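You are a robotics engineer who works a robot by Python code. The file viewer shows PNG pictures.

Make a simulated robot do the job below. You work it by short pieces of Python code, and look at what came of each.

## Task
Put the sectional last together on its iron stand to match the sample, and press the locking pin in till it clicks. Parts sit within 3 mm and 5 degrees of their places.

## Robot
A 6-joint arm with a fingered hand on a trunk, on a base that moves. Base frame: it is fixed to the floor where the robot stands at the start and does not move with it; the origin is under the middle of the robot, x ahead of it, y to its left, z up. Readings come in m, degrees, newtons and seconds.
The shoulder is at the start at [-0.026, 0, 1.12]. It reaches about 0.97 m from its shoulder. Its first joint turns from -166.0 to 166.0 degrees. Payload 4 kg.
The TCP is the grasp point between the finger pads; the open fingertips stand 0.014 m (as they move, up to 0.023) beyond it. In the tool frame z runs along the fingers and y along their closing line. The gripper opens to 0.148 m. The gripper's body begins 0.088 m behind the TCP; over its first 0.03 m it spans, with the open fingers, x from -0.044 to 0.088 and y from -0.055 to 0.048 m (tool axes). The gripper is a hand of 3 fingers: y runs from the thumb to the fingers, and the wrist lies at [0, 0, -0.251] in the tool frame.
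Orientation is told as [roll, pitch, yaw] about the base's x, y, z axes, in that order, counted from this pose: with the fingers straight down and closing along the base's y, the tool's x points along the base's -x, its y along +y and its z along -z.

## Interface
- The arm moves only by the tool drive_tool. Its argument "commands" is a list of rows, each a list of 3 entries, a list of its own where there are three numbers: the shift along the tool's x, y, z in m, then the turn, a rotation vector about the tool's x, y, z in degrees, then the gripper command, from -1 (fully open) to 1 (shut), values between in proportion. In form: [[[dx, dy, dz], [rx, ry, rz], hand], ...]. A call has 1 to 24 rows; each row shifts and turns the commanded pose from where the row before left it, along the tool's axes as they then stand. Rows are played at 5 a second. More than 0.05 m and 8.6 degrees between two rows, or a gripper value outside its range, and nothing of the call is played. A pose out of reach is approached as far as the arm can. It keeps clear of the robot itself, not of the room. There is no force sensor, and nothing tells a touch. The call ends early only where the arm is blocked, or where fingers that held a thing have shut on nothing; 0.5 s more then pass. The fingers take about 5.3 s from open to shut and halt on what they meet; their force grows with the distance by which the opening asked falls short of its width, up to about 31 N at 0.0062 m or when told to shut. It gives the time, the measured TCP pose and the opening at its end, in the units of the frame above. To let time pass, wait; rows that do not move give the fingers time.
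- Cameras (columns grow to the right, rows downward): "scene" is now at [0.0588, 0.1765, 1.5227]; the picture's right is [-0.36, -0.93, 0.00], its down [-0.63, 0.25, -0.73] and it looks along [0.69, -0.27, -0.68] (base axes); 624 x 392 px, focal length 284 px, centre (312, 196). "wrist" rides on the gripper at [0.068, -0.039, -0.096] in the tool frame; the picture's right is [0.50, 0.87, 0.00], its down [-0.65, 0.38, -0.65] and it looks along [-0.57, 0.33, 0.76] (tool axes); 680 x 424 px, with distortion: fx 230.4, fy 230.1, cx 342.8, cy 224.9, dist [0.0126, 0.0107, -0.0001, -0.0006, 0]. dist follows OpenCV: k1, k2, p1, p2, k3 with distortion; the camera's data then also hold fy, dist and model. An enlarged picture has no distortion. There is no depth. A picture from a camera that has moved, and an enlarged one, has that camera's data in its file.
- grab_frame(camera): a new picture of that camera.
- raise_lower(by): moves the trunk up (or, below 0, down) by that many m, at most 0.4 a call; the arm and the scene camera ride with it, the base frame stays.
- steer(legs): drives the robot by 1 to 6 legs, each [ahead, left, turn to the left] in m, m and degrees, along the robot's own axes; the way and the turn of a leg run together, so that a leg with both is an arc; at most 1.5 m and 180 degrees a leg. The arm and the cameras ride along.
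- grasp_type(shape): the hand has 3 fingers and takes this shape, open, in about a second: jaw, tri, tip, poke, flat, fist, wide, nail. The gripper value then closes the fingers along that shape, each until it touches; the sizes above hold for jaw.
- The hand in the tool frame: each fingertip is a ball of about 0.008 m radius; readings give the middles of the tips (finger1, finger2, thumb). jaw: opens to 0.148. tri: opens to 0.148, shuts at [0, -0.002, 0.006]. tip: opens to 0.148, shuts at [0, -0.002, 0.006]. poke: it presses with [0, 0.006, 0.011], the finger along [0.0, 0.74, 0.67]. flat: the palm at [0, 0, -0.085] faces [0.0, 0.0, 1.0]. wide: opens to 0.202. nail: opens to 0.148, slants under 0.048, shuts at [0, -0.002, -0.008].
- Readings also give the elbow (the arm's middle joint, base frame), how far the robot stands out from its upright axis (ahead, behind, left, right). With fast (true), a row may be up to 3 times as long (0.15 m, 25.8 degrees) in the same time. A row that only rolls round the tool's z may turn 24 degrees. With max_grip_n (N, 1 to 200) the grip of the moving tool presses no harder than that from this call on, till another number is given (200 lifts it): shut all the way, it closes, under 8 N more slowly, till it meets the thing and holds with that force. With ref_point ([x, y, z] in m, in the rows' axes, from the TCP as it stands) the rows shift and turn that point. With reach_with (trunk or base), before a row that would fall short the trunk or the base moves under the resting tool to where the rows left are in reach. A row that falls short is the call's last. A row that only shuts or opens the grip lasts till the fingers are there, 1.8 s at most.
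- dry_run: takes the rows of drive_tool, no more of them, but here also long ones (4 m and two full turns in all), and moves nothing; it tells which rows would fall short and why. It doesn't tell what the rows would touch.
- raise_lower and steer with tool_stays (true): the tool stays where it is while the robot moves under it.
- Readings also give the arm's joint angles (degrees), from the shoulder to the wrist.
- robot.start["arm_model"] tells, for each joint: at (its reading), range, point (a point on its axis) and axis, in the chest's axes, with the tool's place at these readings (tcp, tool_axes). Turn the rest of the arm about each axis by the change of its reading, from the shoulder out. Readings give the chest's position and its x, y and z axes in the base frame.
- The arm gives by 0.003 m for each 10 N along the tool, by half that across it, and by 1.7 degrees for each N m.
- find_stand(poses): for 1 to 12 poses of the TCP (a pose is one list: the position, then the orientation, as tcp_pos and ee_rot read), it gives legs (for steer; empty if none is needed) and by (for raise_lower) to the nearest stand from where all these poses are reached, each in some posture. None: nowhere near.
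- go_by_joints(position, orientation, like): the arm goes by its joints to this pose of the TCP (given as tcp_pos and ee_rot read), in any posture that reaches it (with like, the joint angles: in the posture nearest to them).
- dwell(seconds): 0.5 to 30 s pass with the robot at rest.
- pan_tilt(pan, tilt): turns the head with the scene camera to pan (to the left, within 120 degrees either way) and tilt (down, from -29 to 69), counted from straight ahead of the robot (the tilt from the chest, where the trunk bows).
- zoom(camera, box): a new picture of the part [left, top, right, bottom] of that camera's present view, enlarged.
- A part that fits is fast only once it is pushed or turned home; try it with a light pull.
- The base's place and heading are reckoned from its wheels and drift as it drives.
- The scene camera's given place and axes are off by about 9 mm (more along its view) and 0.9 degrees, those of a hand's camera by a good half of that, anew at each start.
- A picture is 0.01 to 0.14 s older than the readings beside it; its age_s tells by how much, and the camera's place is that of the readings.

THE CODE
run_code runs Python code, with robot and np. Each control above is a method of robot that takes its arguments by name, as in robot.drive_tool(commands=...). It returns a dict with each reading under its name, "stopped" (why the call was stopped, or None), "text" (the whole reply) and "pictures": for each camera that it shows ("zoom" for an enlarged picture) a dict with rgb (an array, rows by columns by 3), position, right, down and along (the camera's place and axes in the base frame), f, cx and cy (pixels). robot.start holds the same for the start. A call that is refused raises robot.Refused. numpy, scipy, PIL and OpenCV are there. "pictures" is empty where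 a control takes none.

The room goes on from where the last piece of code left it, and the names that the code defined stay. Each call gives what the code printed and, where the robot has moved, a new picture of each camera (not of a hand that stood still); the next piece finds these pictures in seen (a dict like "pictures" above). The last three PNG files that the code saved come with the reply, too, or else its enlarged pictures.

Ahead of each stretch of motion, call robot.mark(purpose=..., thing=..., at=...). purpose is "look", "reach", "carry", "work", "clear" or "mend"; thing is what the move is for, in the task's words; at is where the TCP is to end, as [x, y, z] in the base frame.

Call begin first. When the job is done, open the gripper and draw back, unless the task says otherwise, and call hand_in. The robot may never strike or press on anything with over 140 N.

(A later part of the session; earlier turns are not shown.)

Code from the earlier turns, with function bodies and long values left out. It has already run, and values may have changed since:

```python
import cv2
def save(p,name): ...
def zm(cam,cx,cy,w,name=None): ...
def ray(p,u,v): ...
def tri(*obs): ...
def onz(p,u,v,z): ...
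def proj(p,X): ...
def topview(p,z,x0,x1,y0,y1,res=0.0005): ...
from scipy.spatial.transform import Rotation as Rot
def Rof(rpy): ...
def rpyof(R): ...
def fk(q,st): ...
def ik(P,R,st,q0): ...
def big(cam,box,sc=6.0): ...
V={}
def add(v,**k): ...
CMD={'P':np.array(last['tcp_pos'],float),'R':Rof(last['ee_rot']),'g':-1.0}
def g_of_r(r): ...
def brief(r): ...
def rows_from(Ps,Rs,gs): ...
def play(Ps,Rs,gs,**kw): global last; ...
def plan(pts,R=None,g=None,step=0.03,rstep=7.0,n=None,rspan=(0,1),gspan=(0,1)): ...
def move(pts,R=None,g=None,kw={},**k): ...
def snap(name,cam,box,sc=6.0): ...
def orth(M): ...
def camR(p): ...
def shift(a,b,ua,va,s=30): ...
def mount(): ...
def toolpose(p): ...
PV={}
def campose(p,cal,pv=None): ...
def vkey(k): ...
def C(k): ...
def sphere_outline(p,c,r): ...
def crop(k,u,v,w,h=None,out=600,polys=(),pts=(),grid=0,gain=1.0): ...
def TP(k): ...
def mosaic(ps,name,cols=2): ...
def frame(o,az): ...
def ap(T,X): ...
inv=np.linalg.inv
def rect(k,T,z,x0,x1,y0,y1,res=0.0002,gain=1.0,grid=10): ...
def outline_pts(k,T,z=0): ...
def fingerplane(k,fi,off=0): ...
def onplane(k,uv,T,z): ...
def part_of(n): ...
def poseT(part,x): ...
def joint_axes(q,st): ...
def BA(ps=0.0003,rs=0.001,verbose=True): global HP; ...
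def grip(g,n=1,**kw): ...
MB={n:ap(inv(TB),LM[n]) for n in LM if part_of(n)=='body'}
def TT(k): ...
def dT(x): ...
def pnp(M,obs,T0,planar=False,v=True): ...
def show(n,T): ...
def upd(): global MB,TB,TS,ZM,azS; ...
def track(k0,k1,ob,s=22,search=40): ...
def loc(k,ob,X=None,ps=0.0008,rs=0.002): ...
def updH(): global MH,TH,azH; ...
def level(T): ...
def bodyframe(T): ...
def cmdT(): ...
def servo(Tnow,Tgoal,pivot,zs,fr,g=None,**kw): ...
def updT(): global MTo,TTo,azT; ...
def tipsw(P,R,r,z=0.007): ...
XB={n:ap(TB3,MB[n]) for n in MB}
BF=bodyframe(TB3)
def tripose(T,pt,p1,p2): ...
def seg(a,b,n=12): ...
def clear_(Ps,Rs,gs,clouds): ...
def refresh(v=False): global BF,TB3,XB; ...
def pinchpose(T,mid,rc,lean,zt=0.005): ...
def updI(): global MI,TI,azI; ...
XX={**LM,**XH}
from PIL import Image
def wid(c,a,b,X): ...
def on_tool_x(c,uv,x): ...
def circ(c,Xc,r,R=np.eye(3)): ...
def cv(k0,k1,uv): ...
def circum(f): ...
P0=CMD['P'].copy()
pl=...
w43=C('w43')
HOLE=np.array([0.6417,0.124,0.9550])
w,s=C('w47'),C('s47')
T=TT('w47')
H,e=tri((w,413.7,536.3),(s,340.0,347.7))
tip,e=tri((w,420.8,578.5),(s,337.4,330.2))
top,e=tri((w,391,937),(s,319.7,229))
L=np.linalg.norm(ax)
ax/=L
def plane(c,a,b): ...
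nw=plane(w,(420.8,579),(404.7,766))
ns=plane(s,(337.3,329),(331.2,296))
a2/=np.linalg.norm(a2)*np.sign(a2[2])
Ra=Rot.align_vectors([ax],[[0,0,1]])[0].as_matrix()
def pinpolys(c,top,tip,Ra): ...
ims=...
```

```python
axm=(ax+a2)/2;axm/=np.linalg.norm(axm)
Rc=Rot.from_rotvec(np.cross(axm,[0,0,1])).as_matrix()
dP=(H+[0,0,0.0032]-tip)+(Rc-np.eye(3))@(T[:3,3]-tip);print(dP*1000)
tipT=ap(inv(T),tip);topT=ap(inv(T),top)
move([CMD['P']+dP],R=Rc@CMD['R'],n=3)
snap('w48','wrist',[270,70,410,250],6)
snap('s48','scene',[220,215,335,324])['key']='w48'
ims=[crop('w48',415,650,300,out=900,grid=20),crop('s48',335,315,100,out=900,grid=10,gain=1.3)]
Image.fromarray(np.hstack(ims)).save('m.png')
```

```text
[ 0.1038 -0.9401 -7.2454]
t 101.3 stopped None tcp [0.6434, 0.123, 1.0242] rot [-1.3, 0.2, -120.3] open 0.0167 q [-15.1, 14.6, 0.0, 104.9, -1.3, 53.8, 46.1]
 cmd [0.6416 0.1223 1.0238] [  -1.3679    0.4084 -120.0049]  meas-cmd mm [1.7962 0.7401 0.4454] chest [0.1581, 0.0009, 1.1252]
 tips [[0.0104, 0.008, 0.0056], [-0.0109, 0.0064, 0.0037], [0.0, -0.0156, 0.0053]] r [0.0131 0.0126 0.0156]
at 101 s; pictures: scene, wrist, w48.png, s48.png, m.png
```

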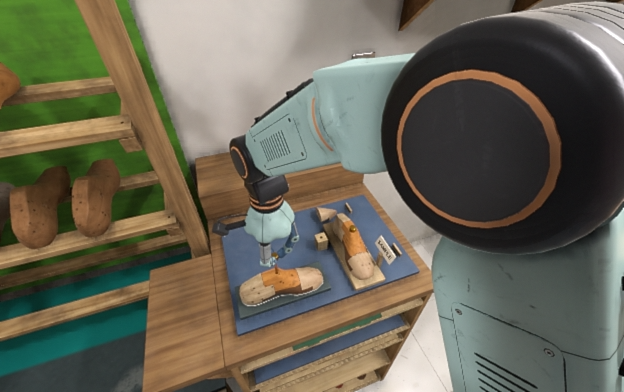

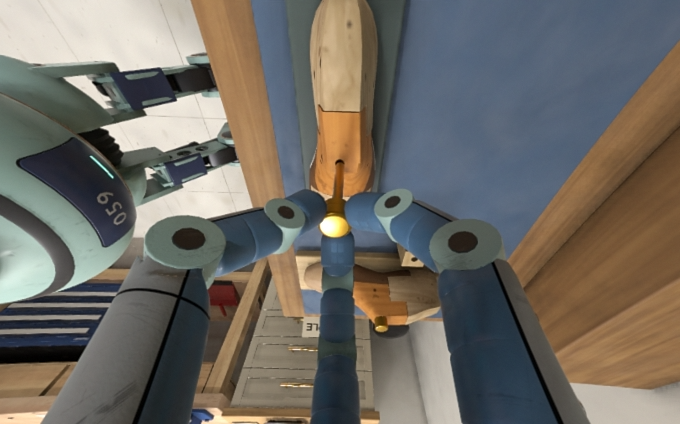

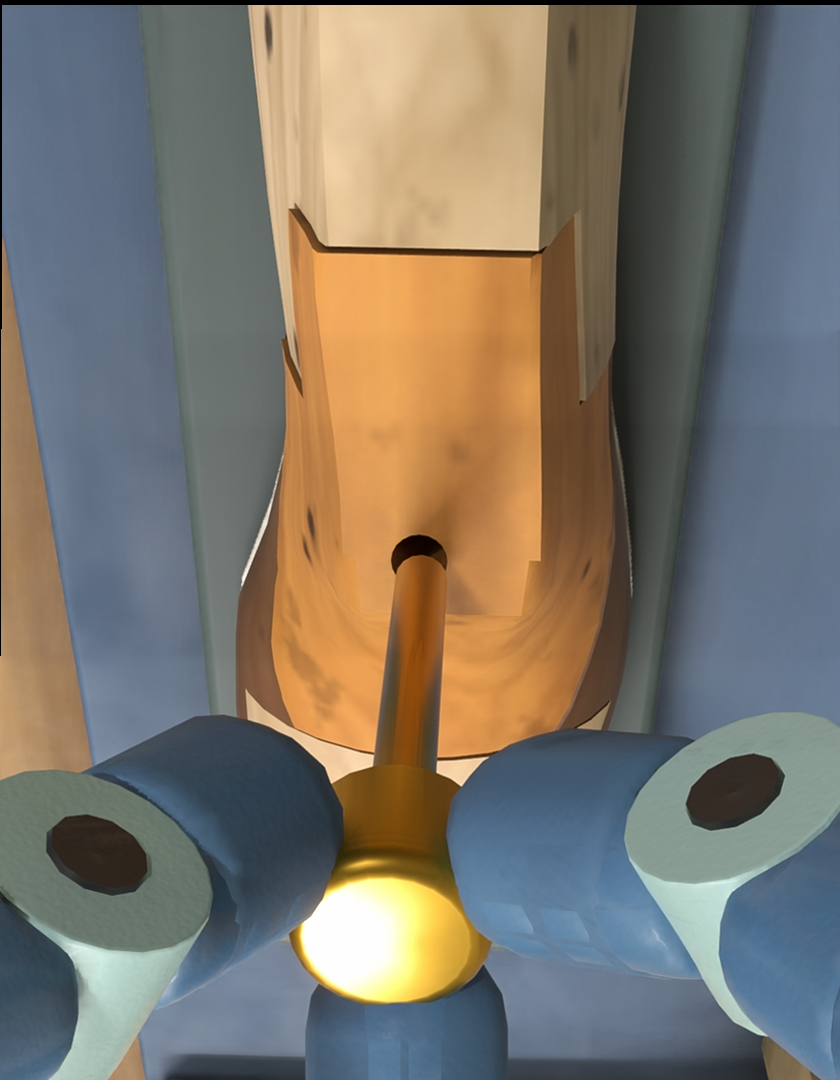

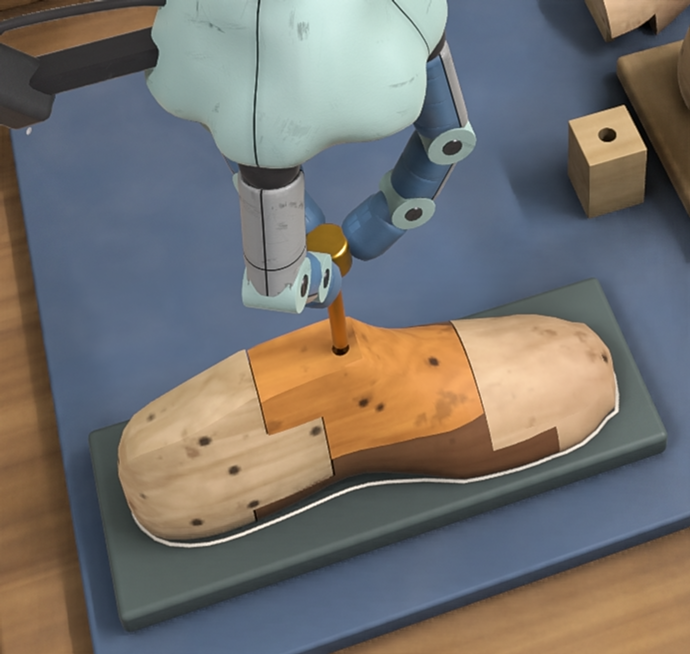

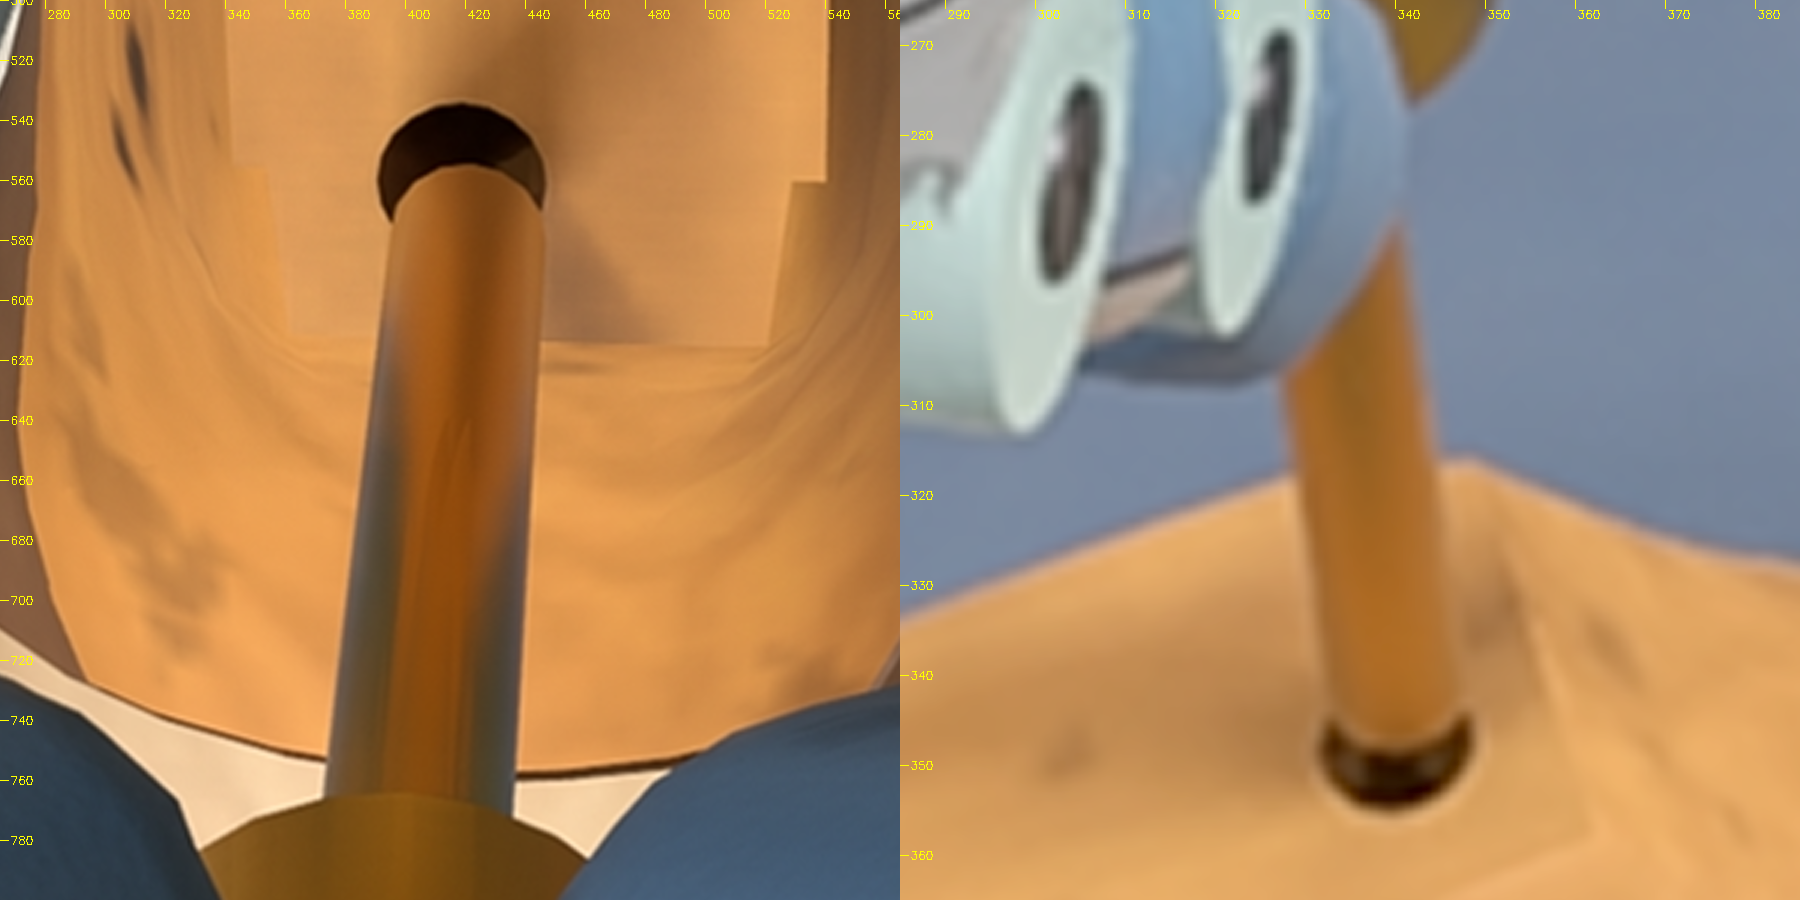

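```python
loc('w48',{'h_topR':(327,246),'h_topL':(541,250),'ihole_s':(418.8,560.5)},XX)
PV[vkey('s48')]=PV[vkey('s47')]
w,s=C('w48'),C('s48');T=TT('w48');show('tool',T)
H,e=tri((w,418.8,560.5),(s,340.0,347.7));print('hole',H,e)
tip,e=tri((w,420.8,578.5),(s,339.6,341.8));print('tip',tip,e,(tip-H)*1000)
top,e=tri((w,391,937),(s,326,240));print('top',top,e,(top-H)*1000)
d=H-tip;d[2]=0
assert np.linalg.norm(d)<0.001
P0=CMD['P']+d
robot.mark(purpose='carry',thing='locking pin',at=[P0[0],P0[1],0.975])
play([P0-[0,0,z] for z in(0.001,0.003,0.005,0.0075,0.010)],[CMD['R']]*5,[CMD['g']]*5)
snap('w49','wrist',[270,70,410,250],6)
snap('s49','scene',[220,215,335,324])['key']='w49'
ims=[crop('w49',415,650,300,out=900,grid=20),crop('s49',335,315,100,out=900,grid=10,gain=1.3)]
Image.fromarray(np.hstack(ims)).save('m.png')
```

```text
loc w48 [-0.1  -0.54 -0.43 -0.05  0.19 -0.66] max res 1.1
tool [ 642.64  123.18 1023.76] mm [-178.7    -0.04   59.7 ] deg
hole [0.6418 0.1239 0.9547] [np.float64(0.00013938613957229952), np.float64(0.00013938613957224574)]
tip [0.642  0.1235 0.9584] [np.float64(0.000295970473484519), np.float64(0.00029597047348443276)] [ 0.2751 -0.346   3.6872]
top [0.6418 0.1231 1.0227] [np.float64(0.00011436121480630748), np.float64(0.00011436121480611061)] [ 0.0847 -0.7552 68.0453]
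t 102.7 stopped None tcp [0.6433, 0.1224, 1.0151] rot [-1.3, 0.2, -120.3] open 0.0173 q [-15.2, 15.2, 0.0, 105.7, -1.4, 52.3, 46.2]
 cmd [0.6413 0.1226 1.0138] [  -1.3679    0.4084 -120.0049]  meas-cmd mm [ 1.9713 -0.206   1.3454] chest [0.1581, 0.0009, 1.1252]
 tips [[0.0104, 0.008, 0.0056], [-0.0109, 0.0064, 0.0037], [0.0, -0.0156, 0.0053]] r [0.0131 0.0126 0.0156]
at 103 s; pictures: scene, wrist, w49.png, s49.png, m.png
```

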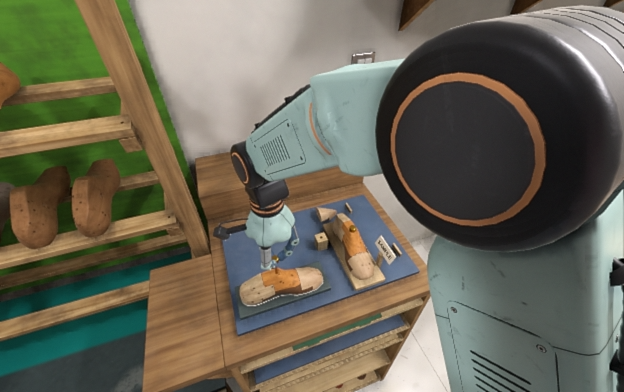

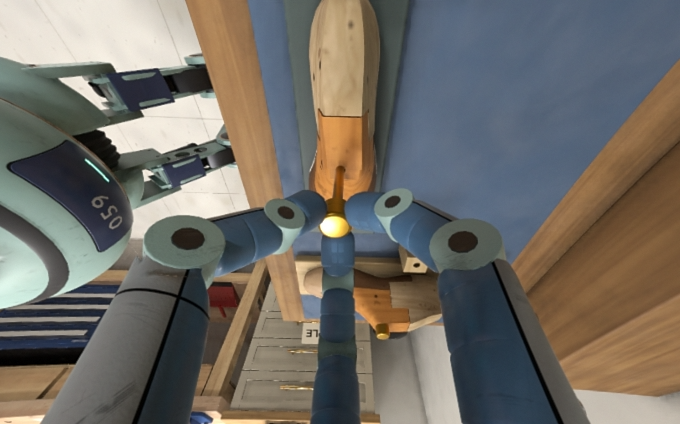

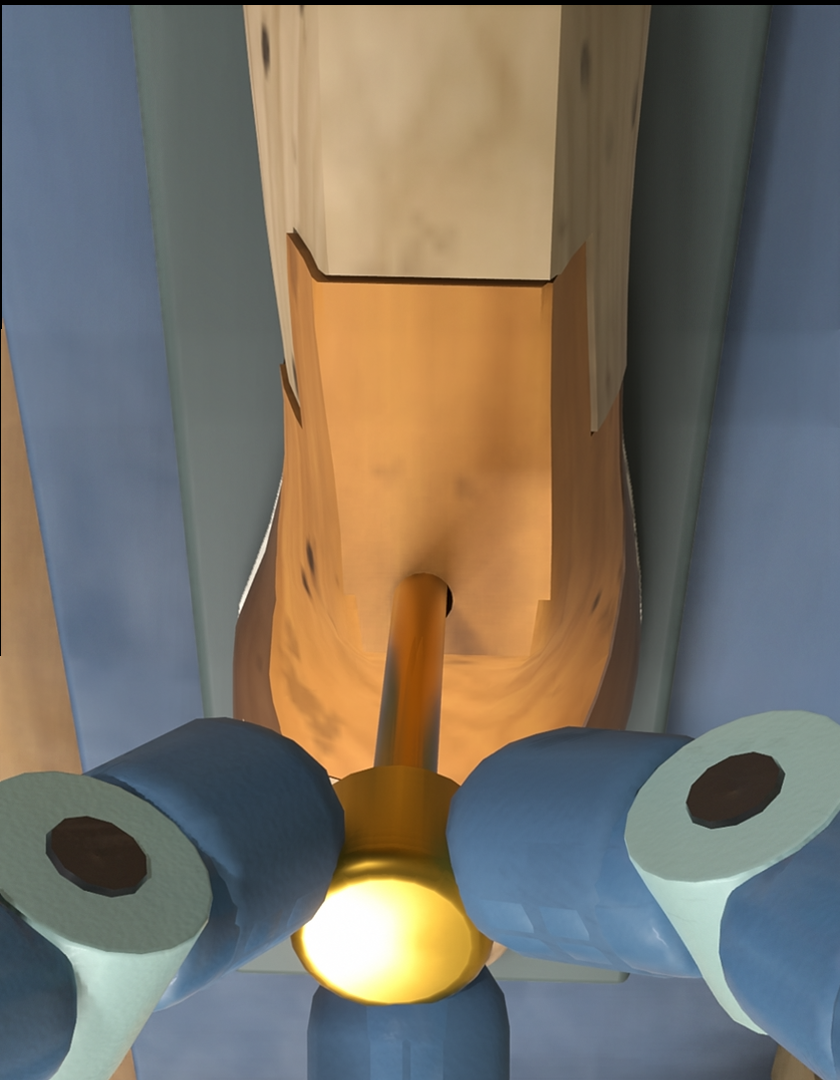

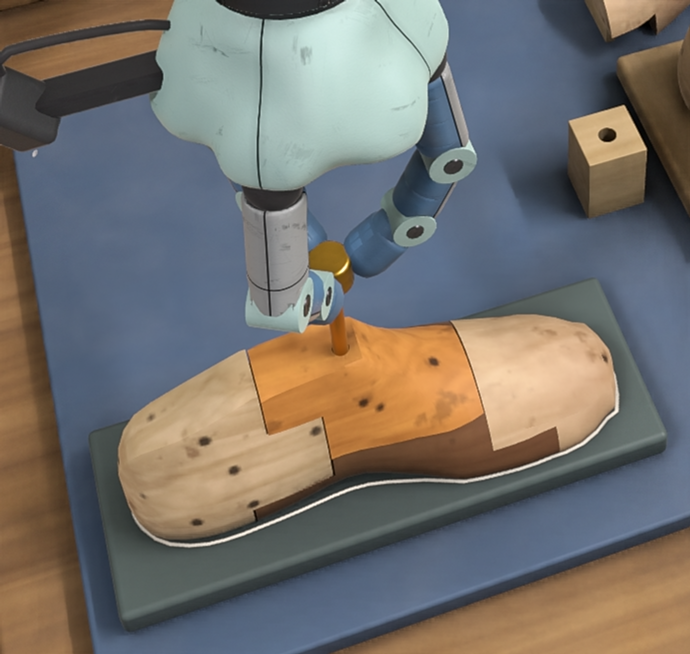

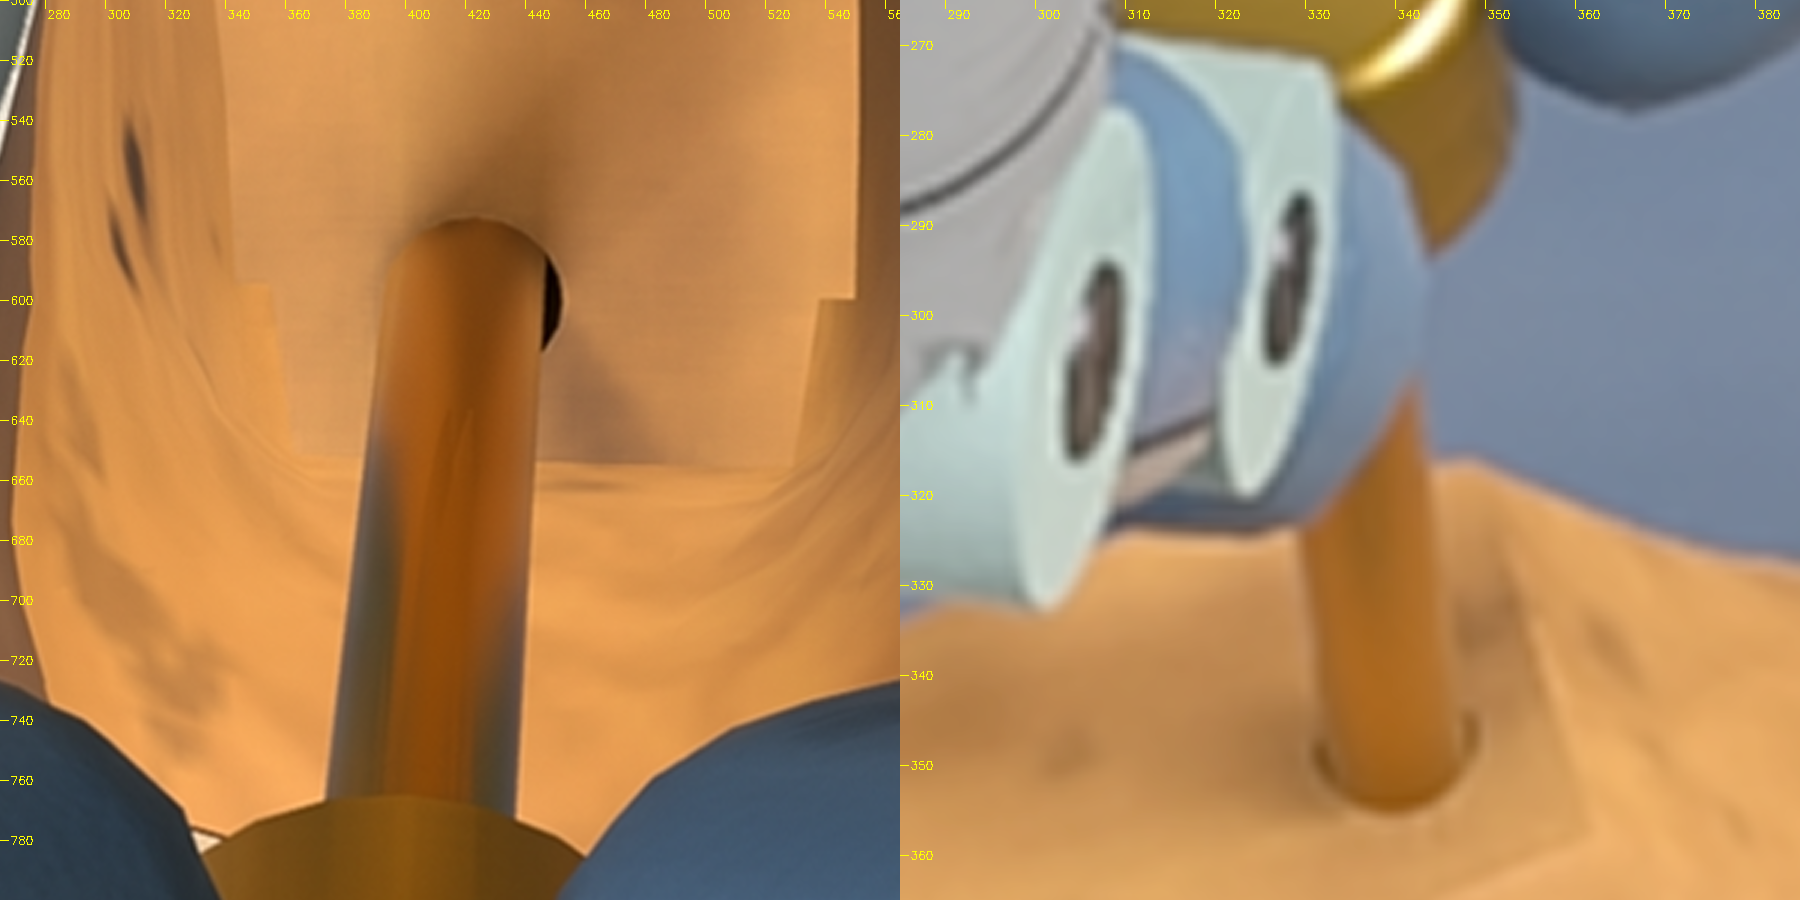

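```python
P0=CMD['P'].copy()
move([P0+[0.0003,0.0002,-0.008],P0+[0.0006,0.0004,-0.038]],n=8)
snap('w50','wrist',[270,90,410,270],6)
snap('s50','scene',[220,215,335,324])['key']='w50'
ims=[crop('w50',405,730,360,out=900,grid=20),crop('s50',335,325,100,out=900,grid=10,gain=1.3)]
Image.fromarray(np.hstack(ims)).save('m.png')
```

```text
t 104.5 stopped None tcp [0.6434, 0.1223, 0.9802] rot [-1.3, 0.1, -120.2] open 0.018 q [-15.1, 18.3, 0.0, 107.6, -1.6, 47.3, 46.3]
 cmd [0.6419 0.123  0.9758] [  -1.3679    0.4084 -120.0049]  meas-cmd mm [ 1.4713 -0.706   4.4454] chest [0.1577, 0.0007, 1.1252]
 tips [[0.0117, 0.0062, 0.0032], [-0.0105, 0.0075, 0.0034], [-0.0001, -0.0139, 0.0039]] r [0.0132 0.0129 0.0139]
at 104 s; pictures: scene, wrist, w50.png, s50.png, m.png
```

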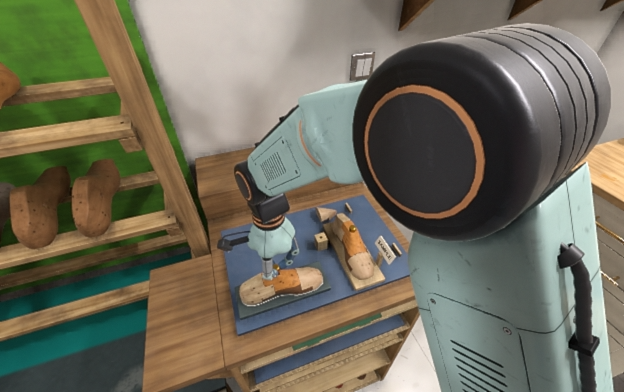

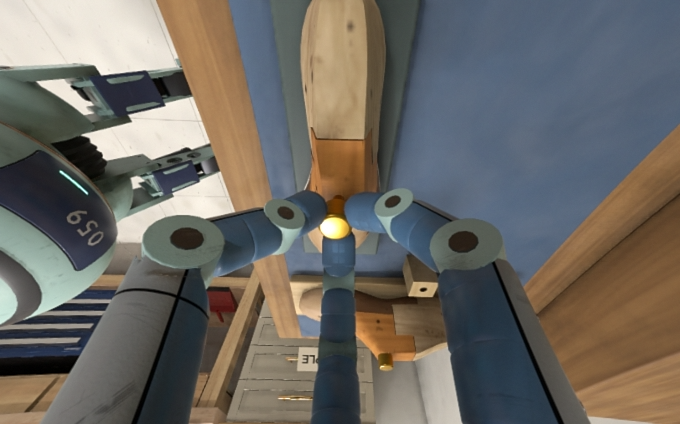

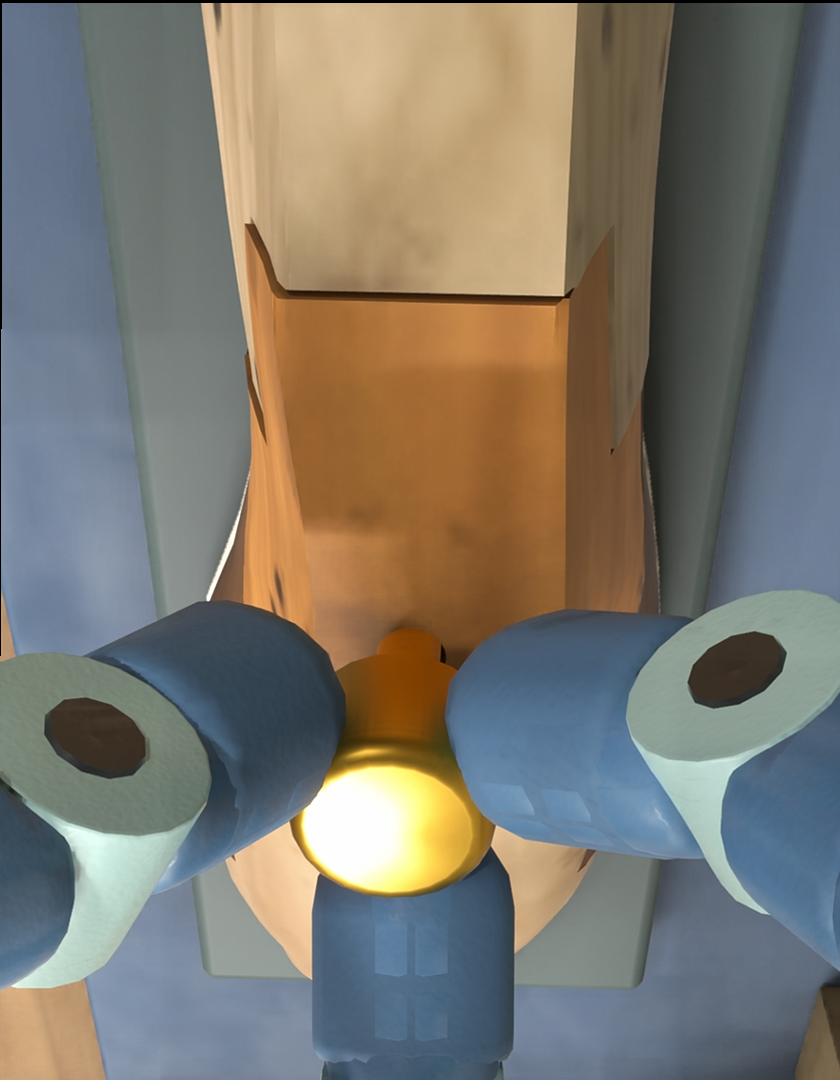

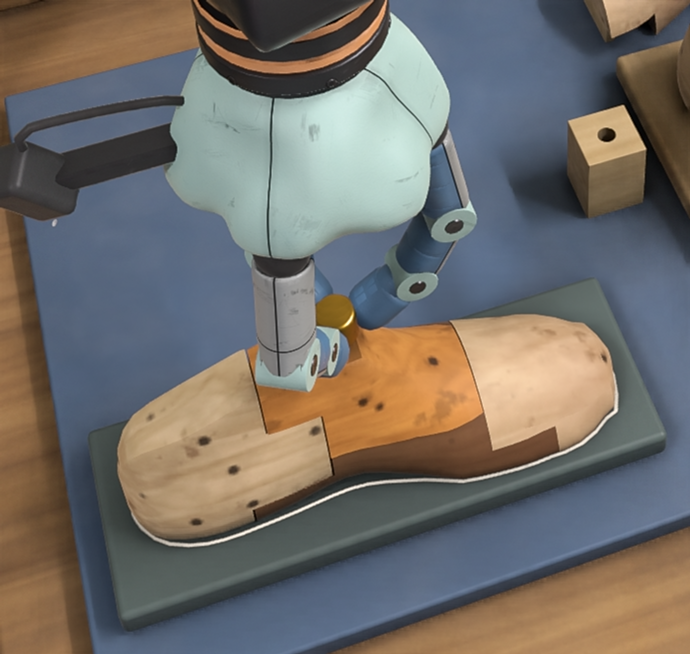

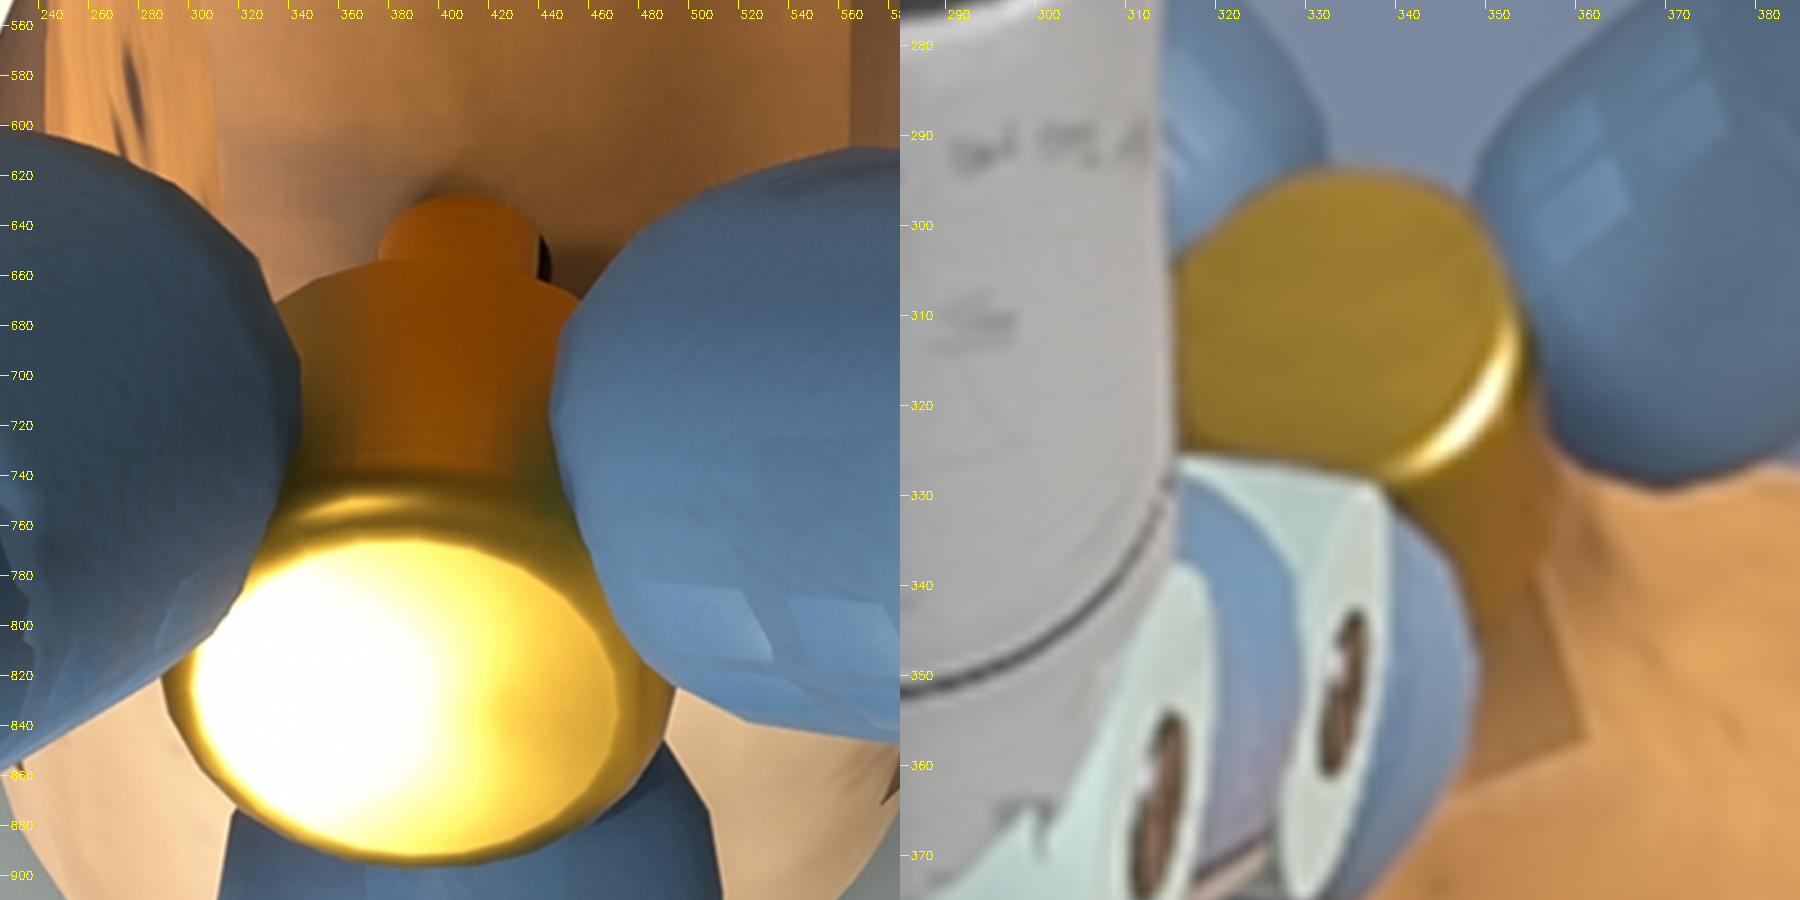

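```python
loc('w50',{'h_topR':(288,291),'h_topL':(567,295),'ihole_s':(410.5,657)},XX)
loc('s50',{'pb1':(588.5,165.5),'pb2':(645.5,148)},XX)
w,s=C('w50'),C('s50');T=TT('w50');show('tool',T)
top,e=tri((w,390,829),(s,333.2,310.8));print('top',top,e,(top-H)*1000,ap(inv(T),top))
print({k:np.round(np.array(v)*1000,1) for k,v in MI.items()})
print({k:np.round(np.array(v)*1000,1) for k,v in MB.items()})
print({k:np.round(np.array(v)*1000,1) for k,v in XB.items()})
# earlier views of the body's hole
bh=ap(BF,[0,0,0.0294])
ims=[]
for k in V:
    if k[0]=='w' and k[1:].isdigit() and 12<=int(k[1:])<=41:
        c=C(k);u,v=proj(c,bh)[0];Hh,Ww=c['rgb'].shape[:2];dd=(bh-c['position'])@c['along']
        if 50<u<Ww-50 and 50<v<Hh-50 and dd>0:
            im=crop(k,u,v,c['f']*0.024/dd,out=300,gain=1.6,polys=[circ(c,bh,0.0034)]);cv2.putText(im,k,(5,20),0,0.6,(255,255,0),1);ims.append(im)
while len(ims)%6: ims.append(ims[0]*0)
ims=[cv2.resize(i,(300,300)) for i in ims]
Image.fromarray(np.vstack([np.hstack(ims[i:i+6]) for i in range(0,len(ims),6)])).save('m.png')
```

```text
loc w50 [-0.43  0.09 -0.89  1.    0.5  -1.67] max res 1.7
loc s50 [-0.07 -0.02 -0.06  0.03  0.43 -0.15] max res 0.3
tool [641.98 124.16 979.66] mm [-178.78   -0.11   59.63] deg
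top [0.6411 0.1244 0.9802] [np.float64(7.521681159842999e-05), np.float64(7.521681159855897e-05)] [-0.6789  0.4979 25.5317] [-0.0003 -0.0009 -0.0005]
{'ihole': array([ 0. ,  0. , 40.7]), 'i_topL': array([-33.5,  11.7,  40.3]), 'i_topR': array([-33.6, -11.3,  39.7]), 'i_ovR': array([-33.8, -15.4,  23. ]), 'i_botR': array([-12.5, -19.9,   0.4]), 'ik1': array([  9.5, -15.9,  18.1]), 'ik2': array([  3.6, -14.6,  22.8]), 'i_inR': array([-12.9, -14.9,  22.7]), 'ik3': array([35.3, -1.2, 13.9]), 'i_ovL': array([-33.6,  16.7,  22.7]), 'i_frontR': array([ 49.2, -21.1,  -0.3]), 'i_frontL': array([49.1, 20.9, -0.1]), 'i_tfL': array([ 6.8, 12.5, 40.7]), 'i_tfR': array([ 6.8, -6.9, 40.7]), 'i_inL': array([-12.3,  19.2,  22.2]), 'i_botL': array([-12.5,  24. ,   0.3]), 'i_trR': array([-33.7, -10.5,  40.8]), 'i_trL': array([-33.6,  11.3,  40.7])}
{'hpeg': array([-28.8,  -0. ,  36.5]), 'mpeg': array([27.9,  0. , 39.7]), 'tpeg': array([60.7, -0. , 26.1]), 'bhole': array([-0. ,  0. , 28.7]), 'b_rearR': array([-45.1, -23.8,  15.5]), 'b_stepR': array([-12.4, -19.9,  28.5]), 'b_stepL': array([-12.4,  24.2,  28.6]), 'b_fstepL': array([49.2, 21.1, 28.6]), 'b_fstepR': array([ 49.1, -21.4,  28.6]), 'bk1': array([ 73.5, -23.1,  15.7]), 'bk2': array([-28.4, -19.6,  15.6]), 'b_inR': array([-12.9, -20.2,  15.4]), 'b_finR': array([ 49.5, -31.8,  16.3]), 'bk3': array([52.4, 13.7, 15.4]), 'b_frontL': array([76.2, 25.2, 15.3]), 'b_rearL': array([-44.6,  23.1,  16. ])}
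{'hpeg': array([643. , 152.3, 921.5]), 'mpeg': array([641.9,  95.7, 924.5]), 'tpeg': array([641.2,  63. , 910.7]), 'bhole': array([642.5, 123.6, 913.6]), 'b_rearR': array([619.6, 169.2, 900.4]), 'b_stepR': array([622.8, 136.5, 913.3]), 'b_stepL': array([667. , 135.5, 913.6]), 'b_fstepL': array([662.6,  74. , 913.4]), 'b_fstepR': array([620.1,  75. , 913.2]), 'bk1': array([618. ,  50.6, 900.2]), 'bk2': array([623.5, 152.4, 900.5]), 'b_inR': array([622.6, 137. , 900.3]), 'b_finR': array([609.8,  74.9, 901. ]), 'bk3': array([655.2,  71. , 900.1]), 'b_frontL': array([666.1,  47. , 900.1]), 'b_rearL': array([666.5, 167.8, 901.2])}
at 104 s; pictures: m.png
```

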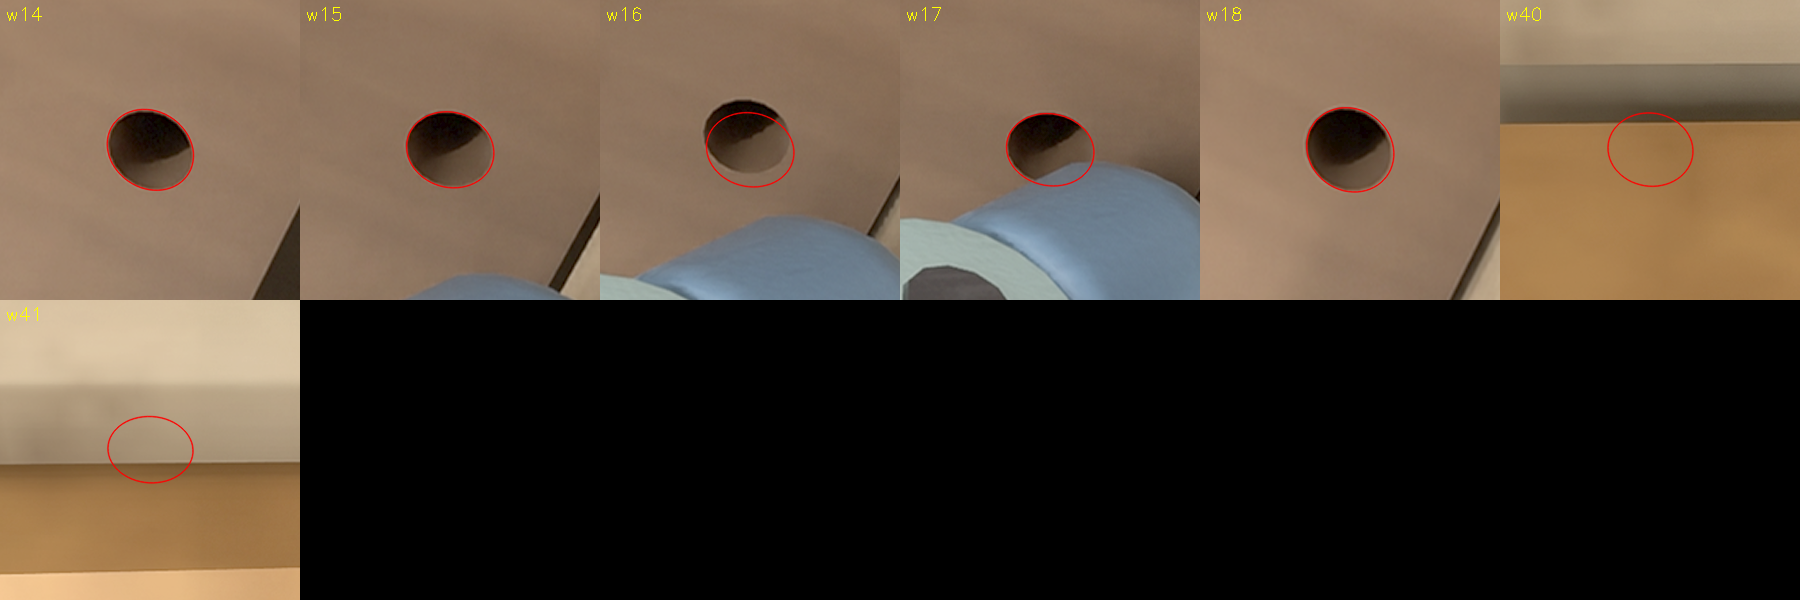

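```python
P0=CMD['P'].copy()
P1=P0+[0.0008,-0.0005,0.0052]
robot.mark(purpose='work',thing='locking pin',at=[P1[0],P1[1],0.967])
play([P0+[0,0,0.003],P0+[0.0002,-0.0001,0.005],P1],[CMD['R']]*3,[CMD['g']]*3)
snap('w51','wrist',[270,90,410,270],6)
snap('s51','scene',[220,215,335,324])['key']='w51'
ims=[crop('w50',425,560,440,720,out=800,grid=20,gain=1.3),crop('w51',425,560,440,720,out=800,grid=20,gain=1.3)]
Image.fromarray(np.hstack(ims)).save('m.png')
```

```text
t 105.3 stopped None tcp [0.6437, 0.1234, 0.9805] rot [-1.3, 0.0, -120.2] open 0.0172 q [-15.0, 18.3, 0.0, 107.4, -1.5, 47.6, 46.2]
 cmd [0.6427 0.1225 0.981 ] [  -1.3679    0.4084 -120.0049]  meas-cmd mm [ 0.9713  0.894  -0.4546] chest [0.1582, 0.0009, 1.1251]
 tips [[0.0105, 0.0074, 0.0055], [-0.0106, 0.0072, 0.0058], [-0.0001, -0.0145, 0.0035]] r [0.0128 0.0128 0.0145]
at 105 s; pictures: scene, wrist, w51.png, s51.png, m.png
```

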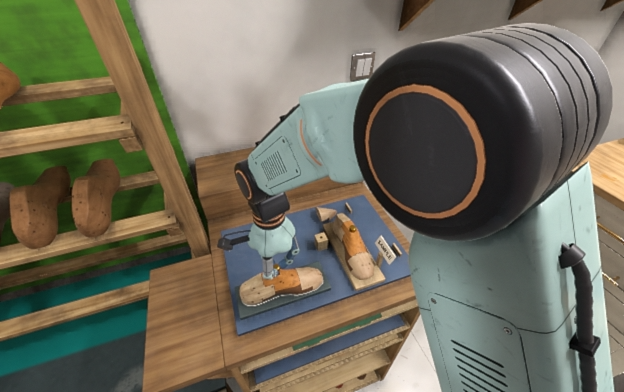

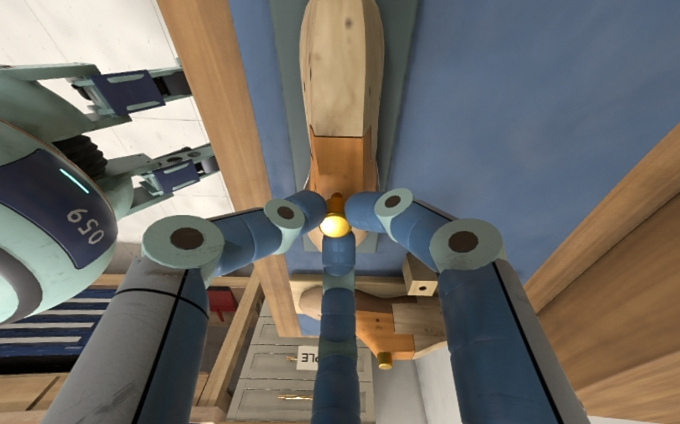

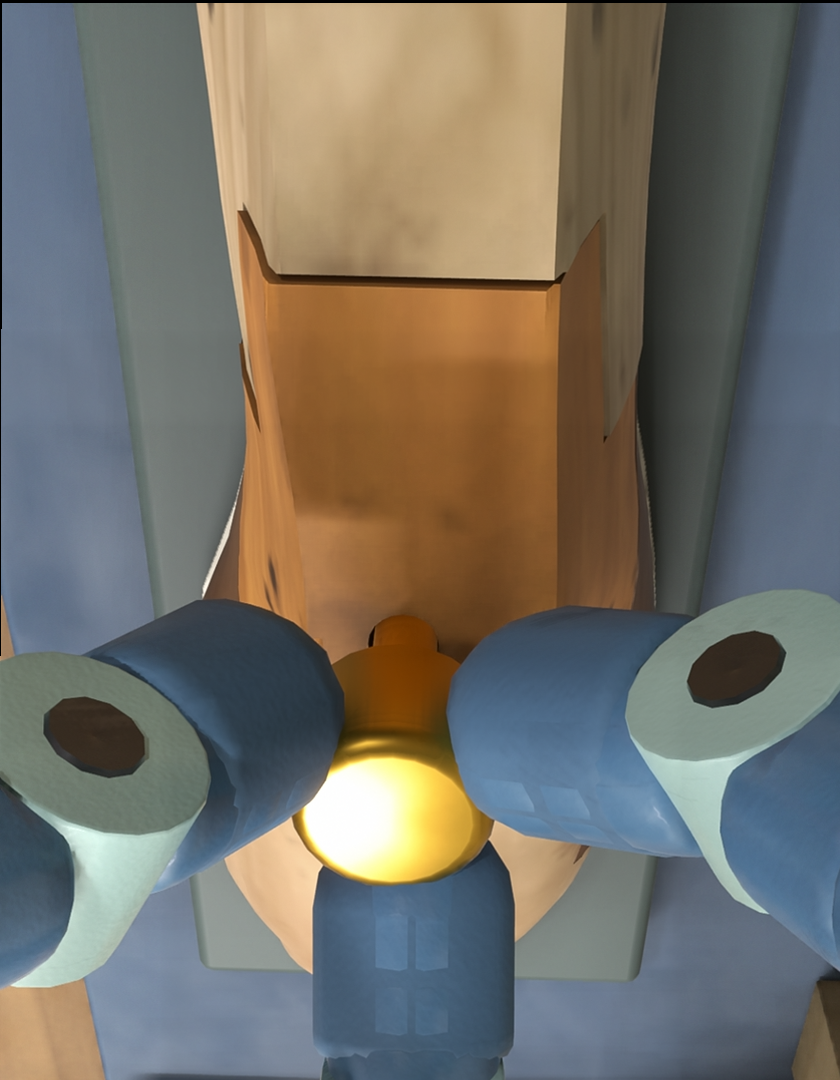

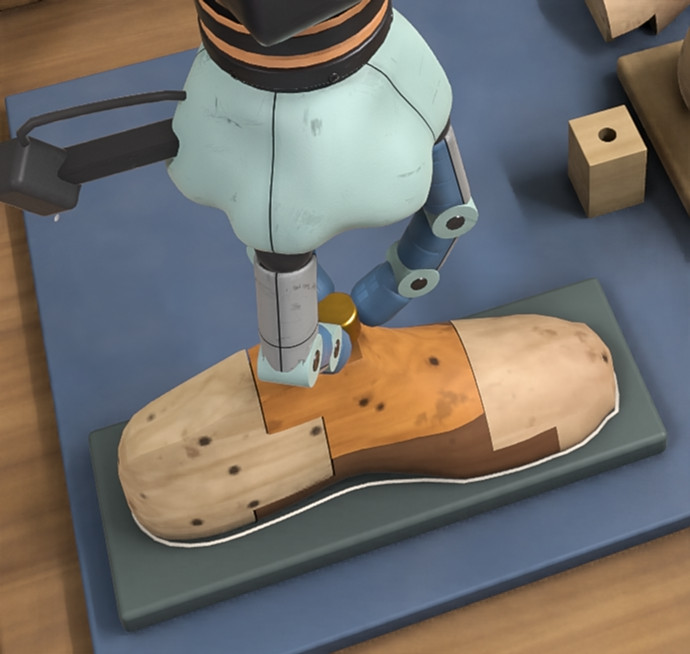

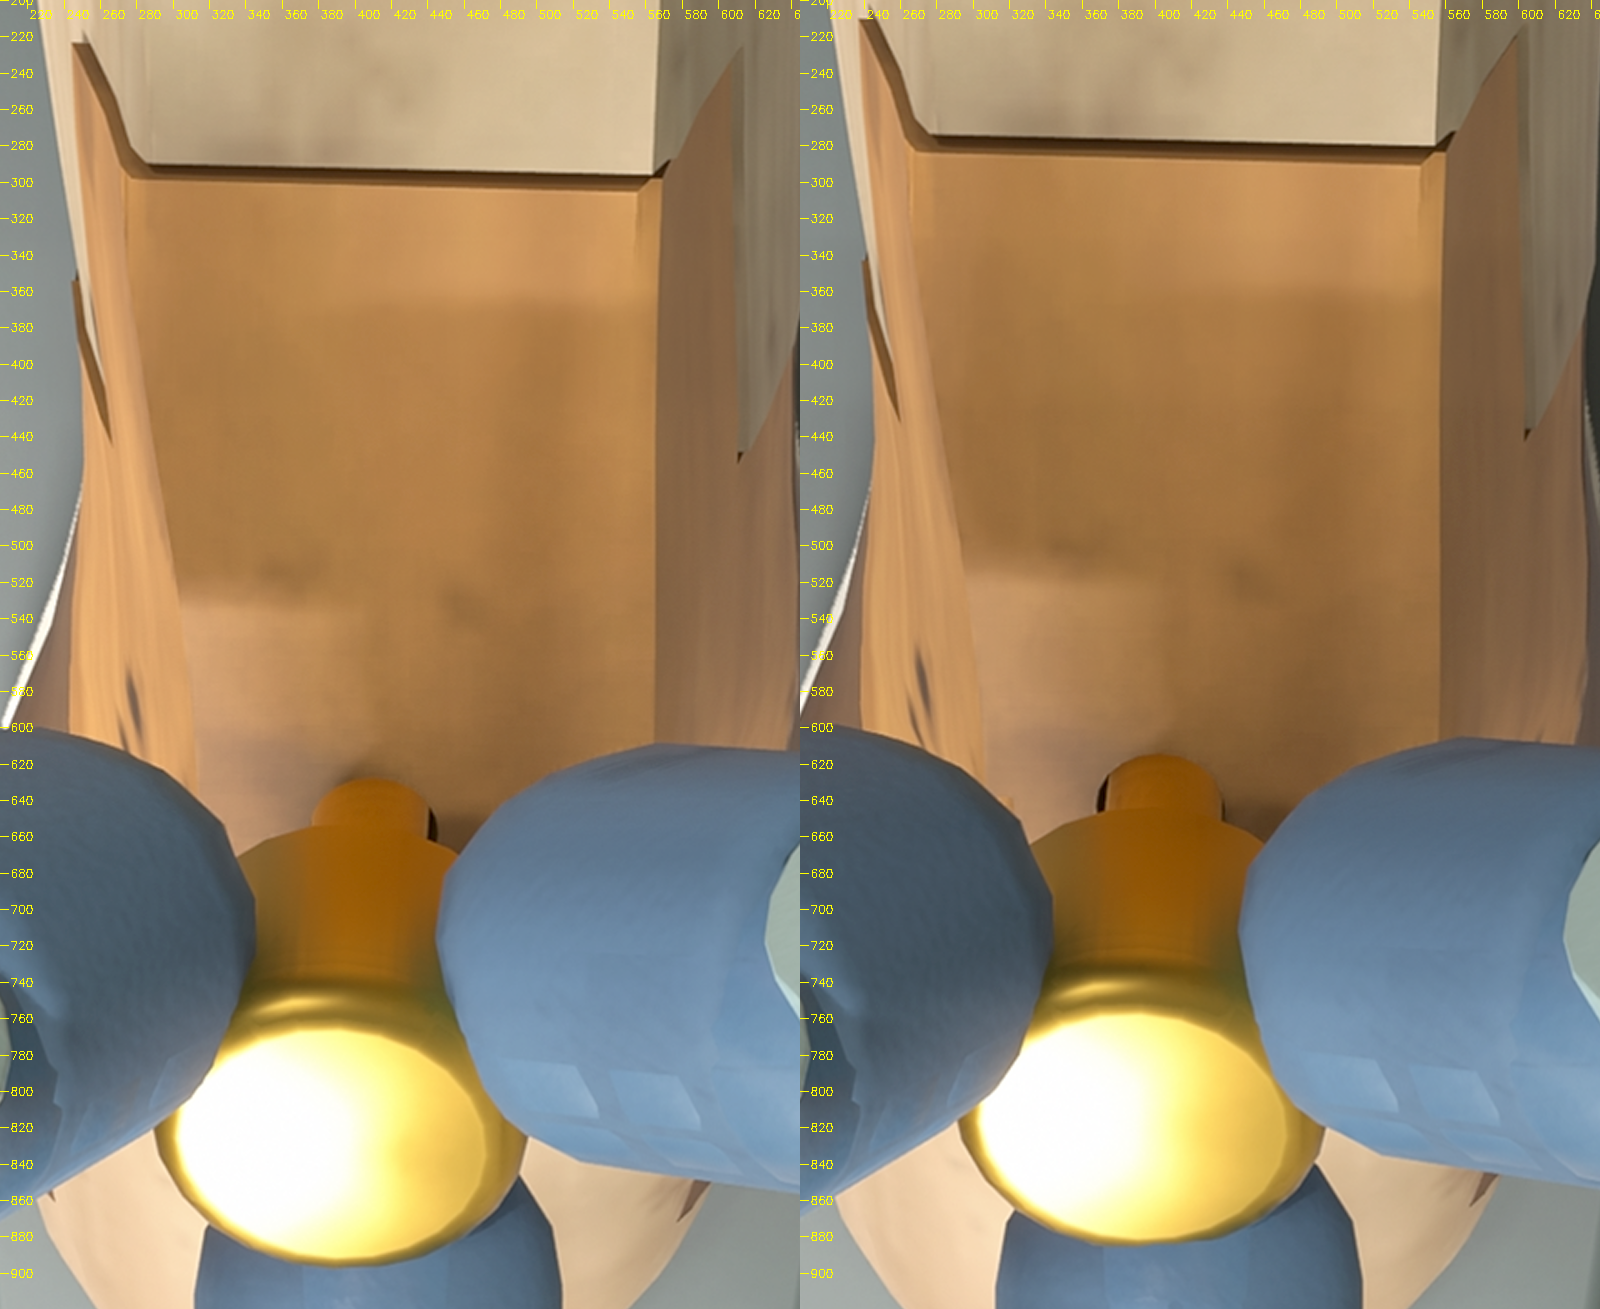

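```python
loc('w51',{'h_topR':(280,275),'h_topL':(556,280),'ihole_s':(402.5,644)},XX)
PV[vkey('s51')]=PV[vkey('s47')]
w,s=C('w51'),C('s51');T=TT('w51');show('tool',T)
ims=[crop('s50',335,325,100,out=600,grid=10,gain=1.3),crop('s51',335,325,100,out=600,grid=10,gain=1.3),crop('s43',300,440,200,out=600,grid=20,gain=1.3),
crop('w42',850,760,300,out=600,grid=20,gain=1.6),crop('w43',820,700,300,out=600,grid=20,gain=1.4),crop('w43',520,700,300,out=600,grid=20,gain=1.4),
crop('w47',560,640,240,out=600,grid=20,gain=1.4),crop('w47',280,640,240,out=600,grid=20,gain=1.4),crop('s43',490,390,200,out=600,grid=20,gain=1.3)]
mosaic(ims,'m.png',3)
```

```text
loc w51 [-0.27 -0.08  0.84  0.63  0.5  -1.72] max res 2.5
tool [642.79 123.28 980.59] mm [-178.75   -0.1    59.71] deg
at 105 s; pictures: m.png
```

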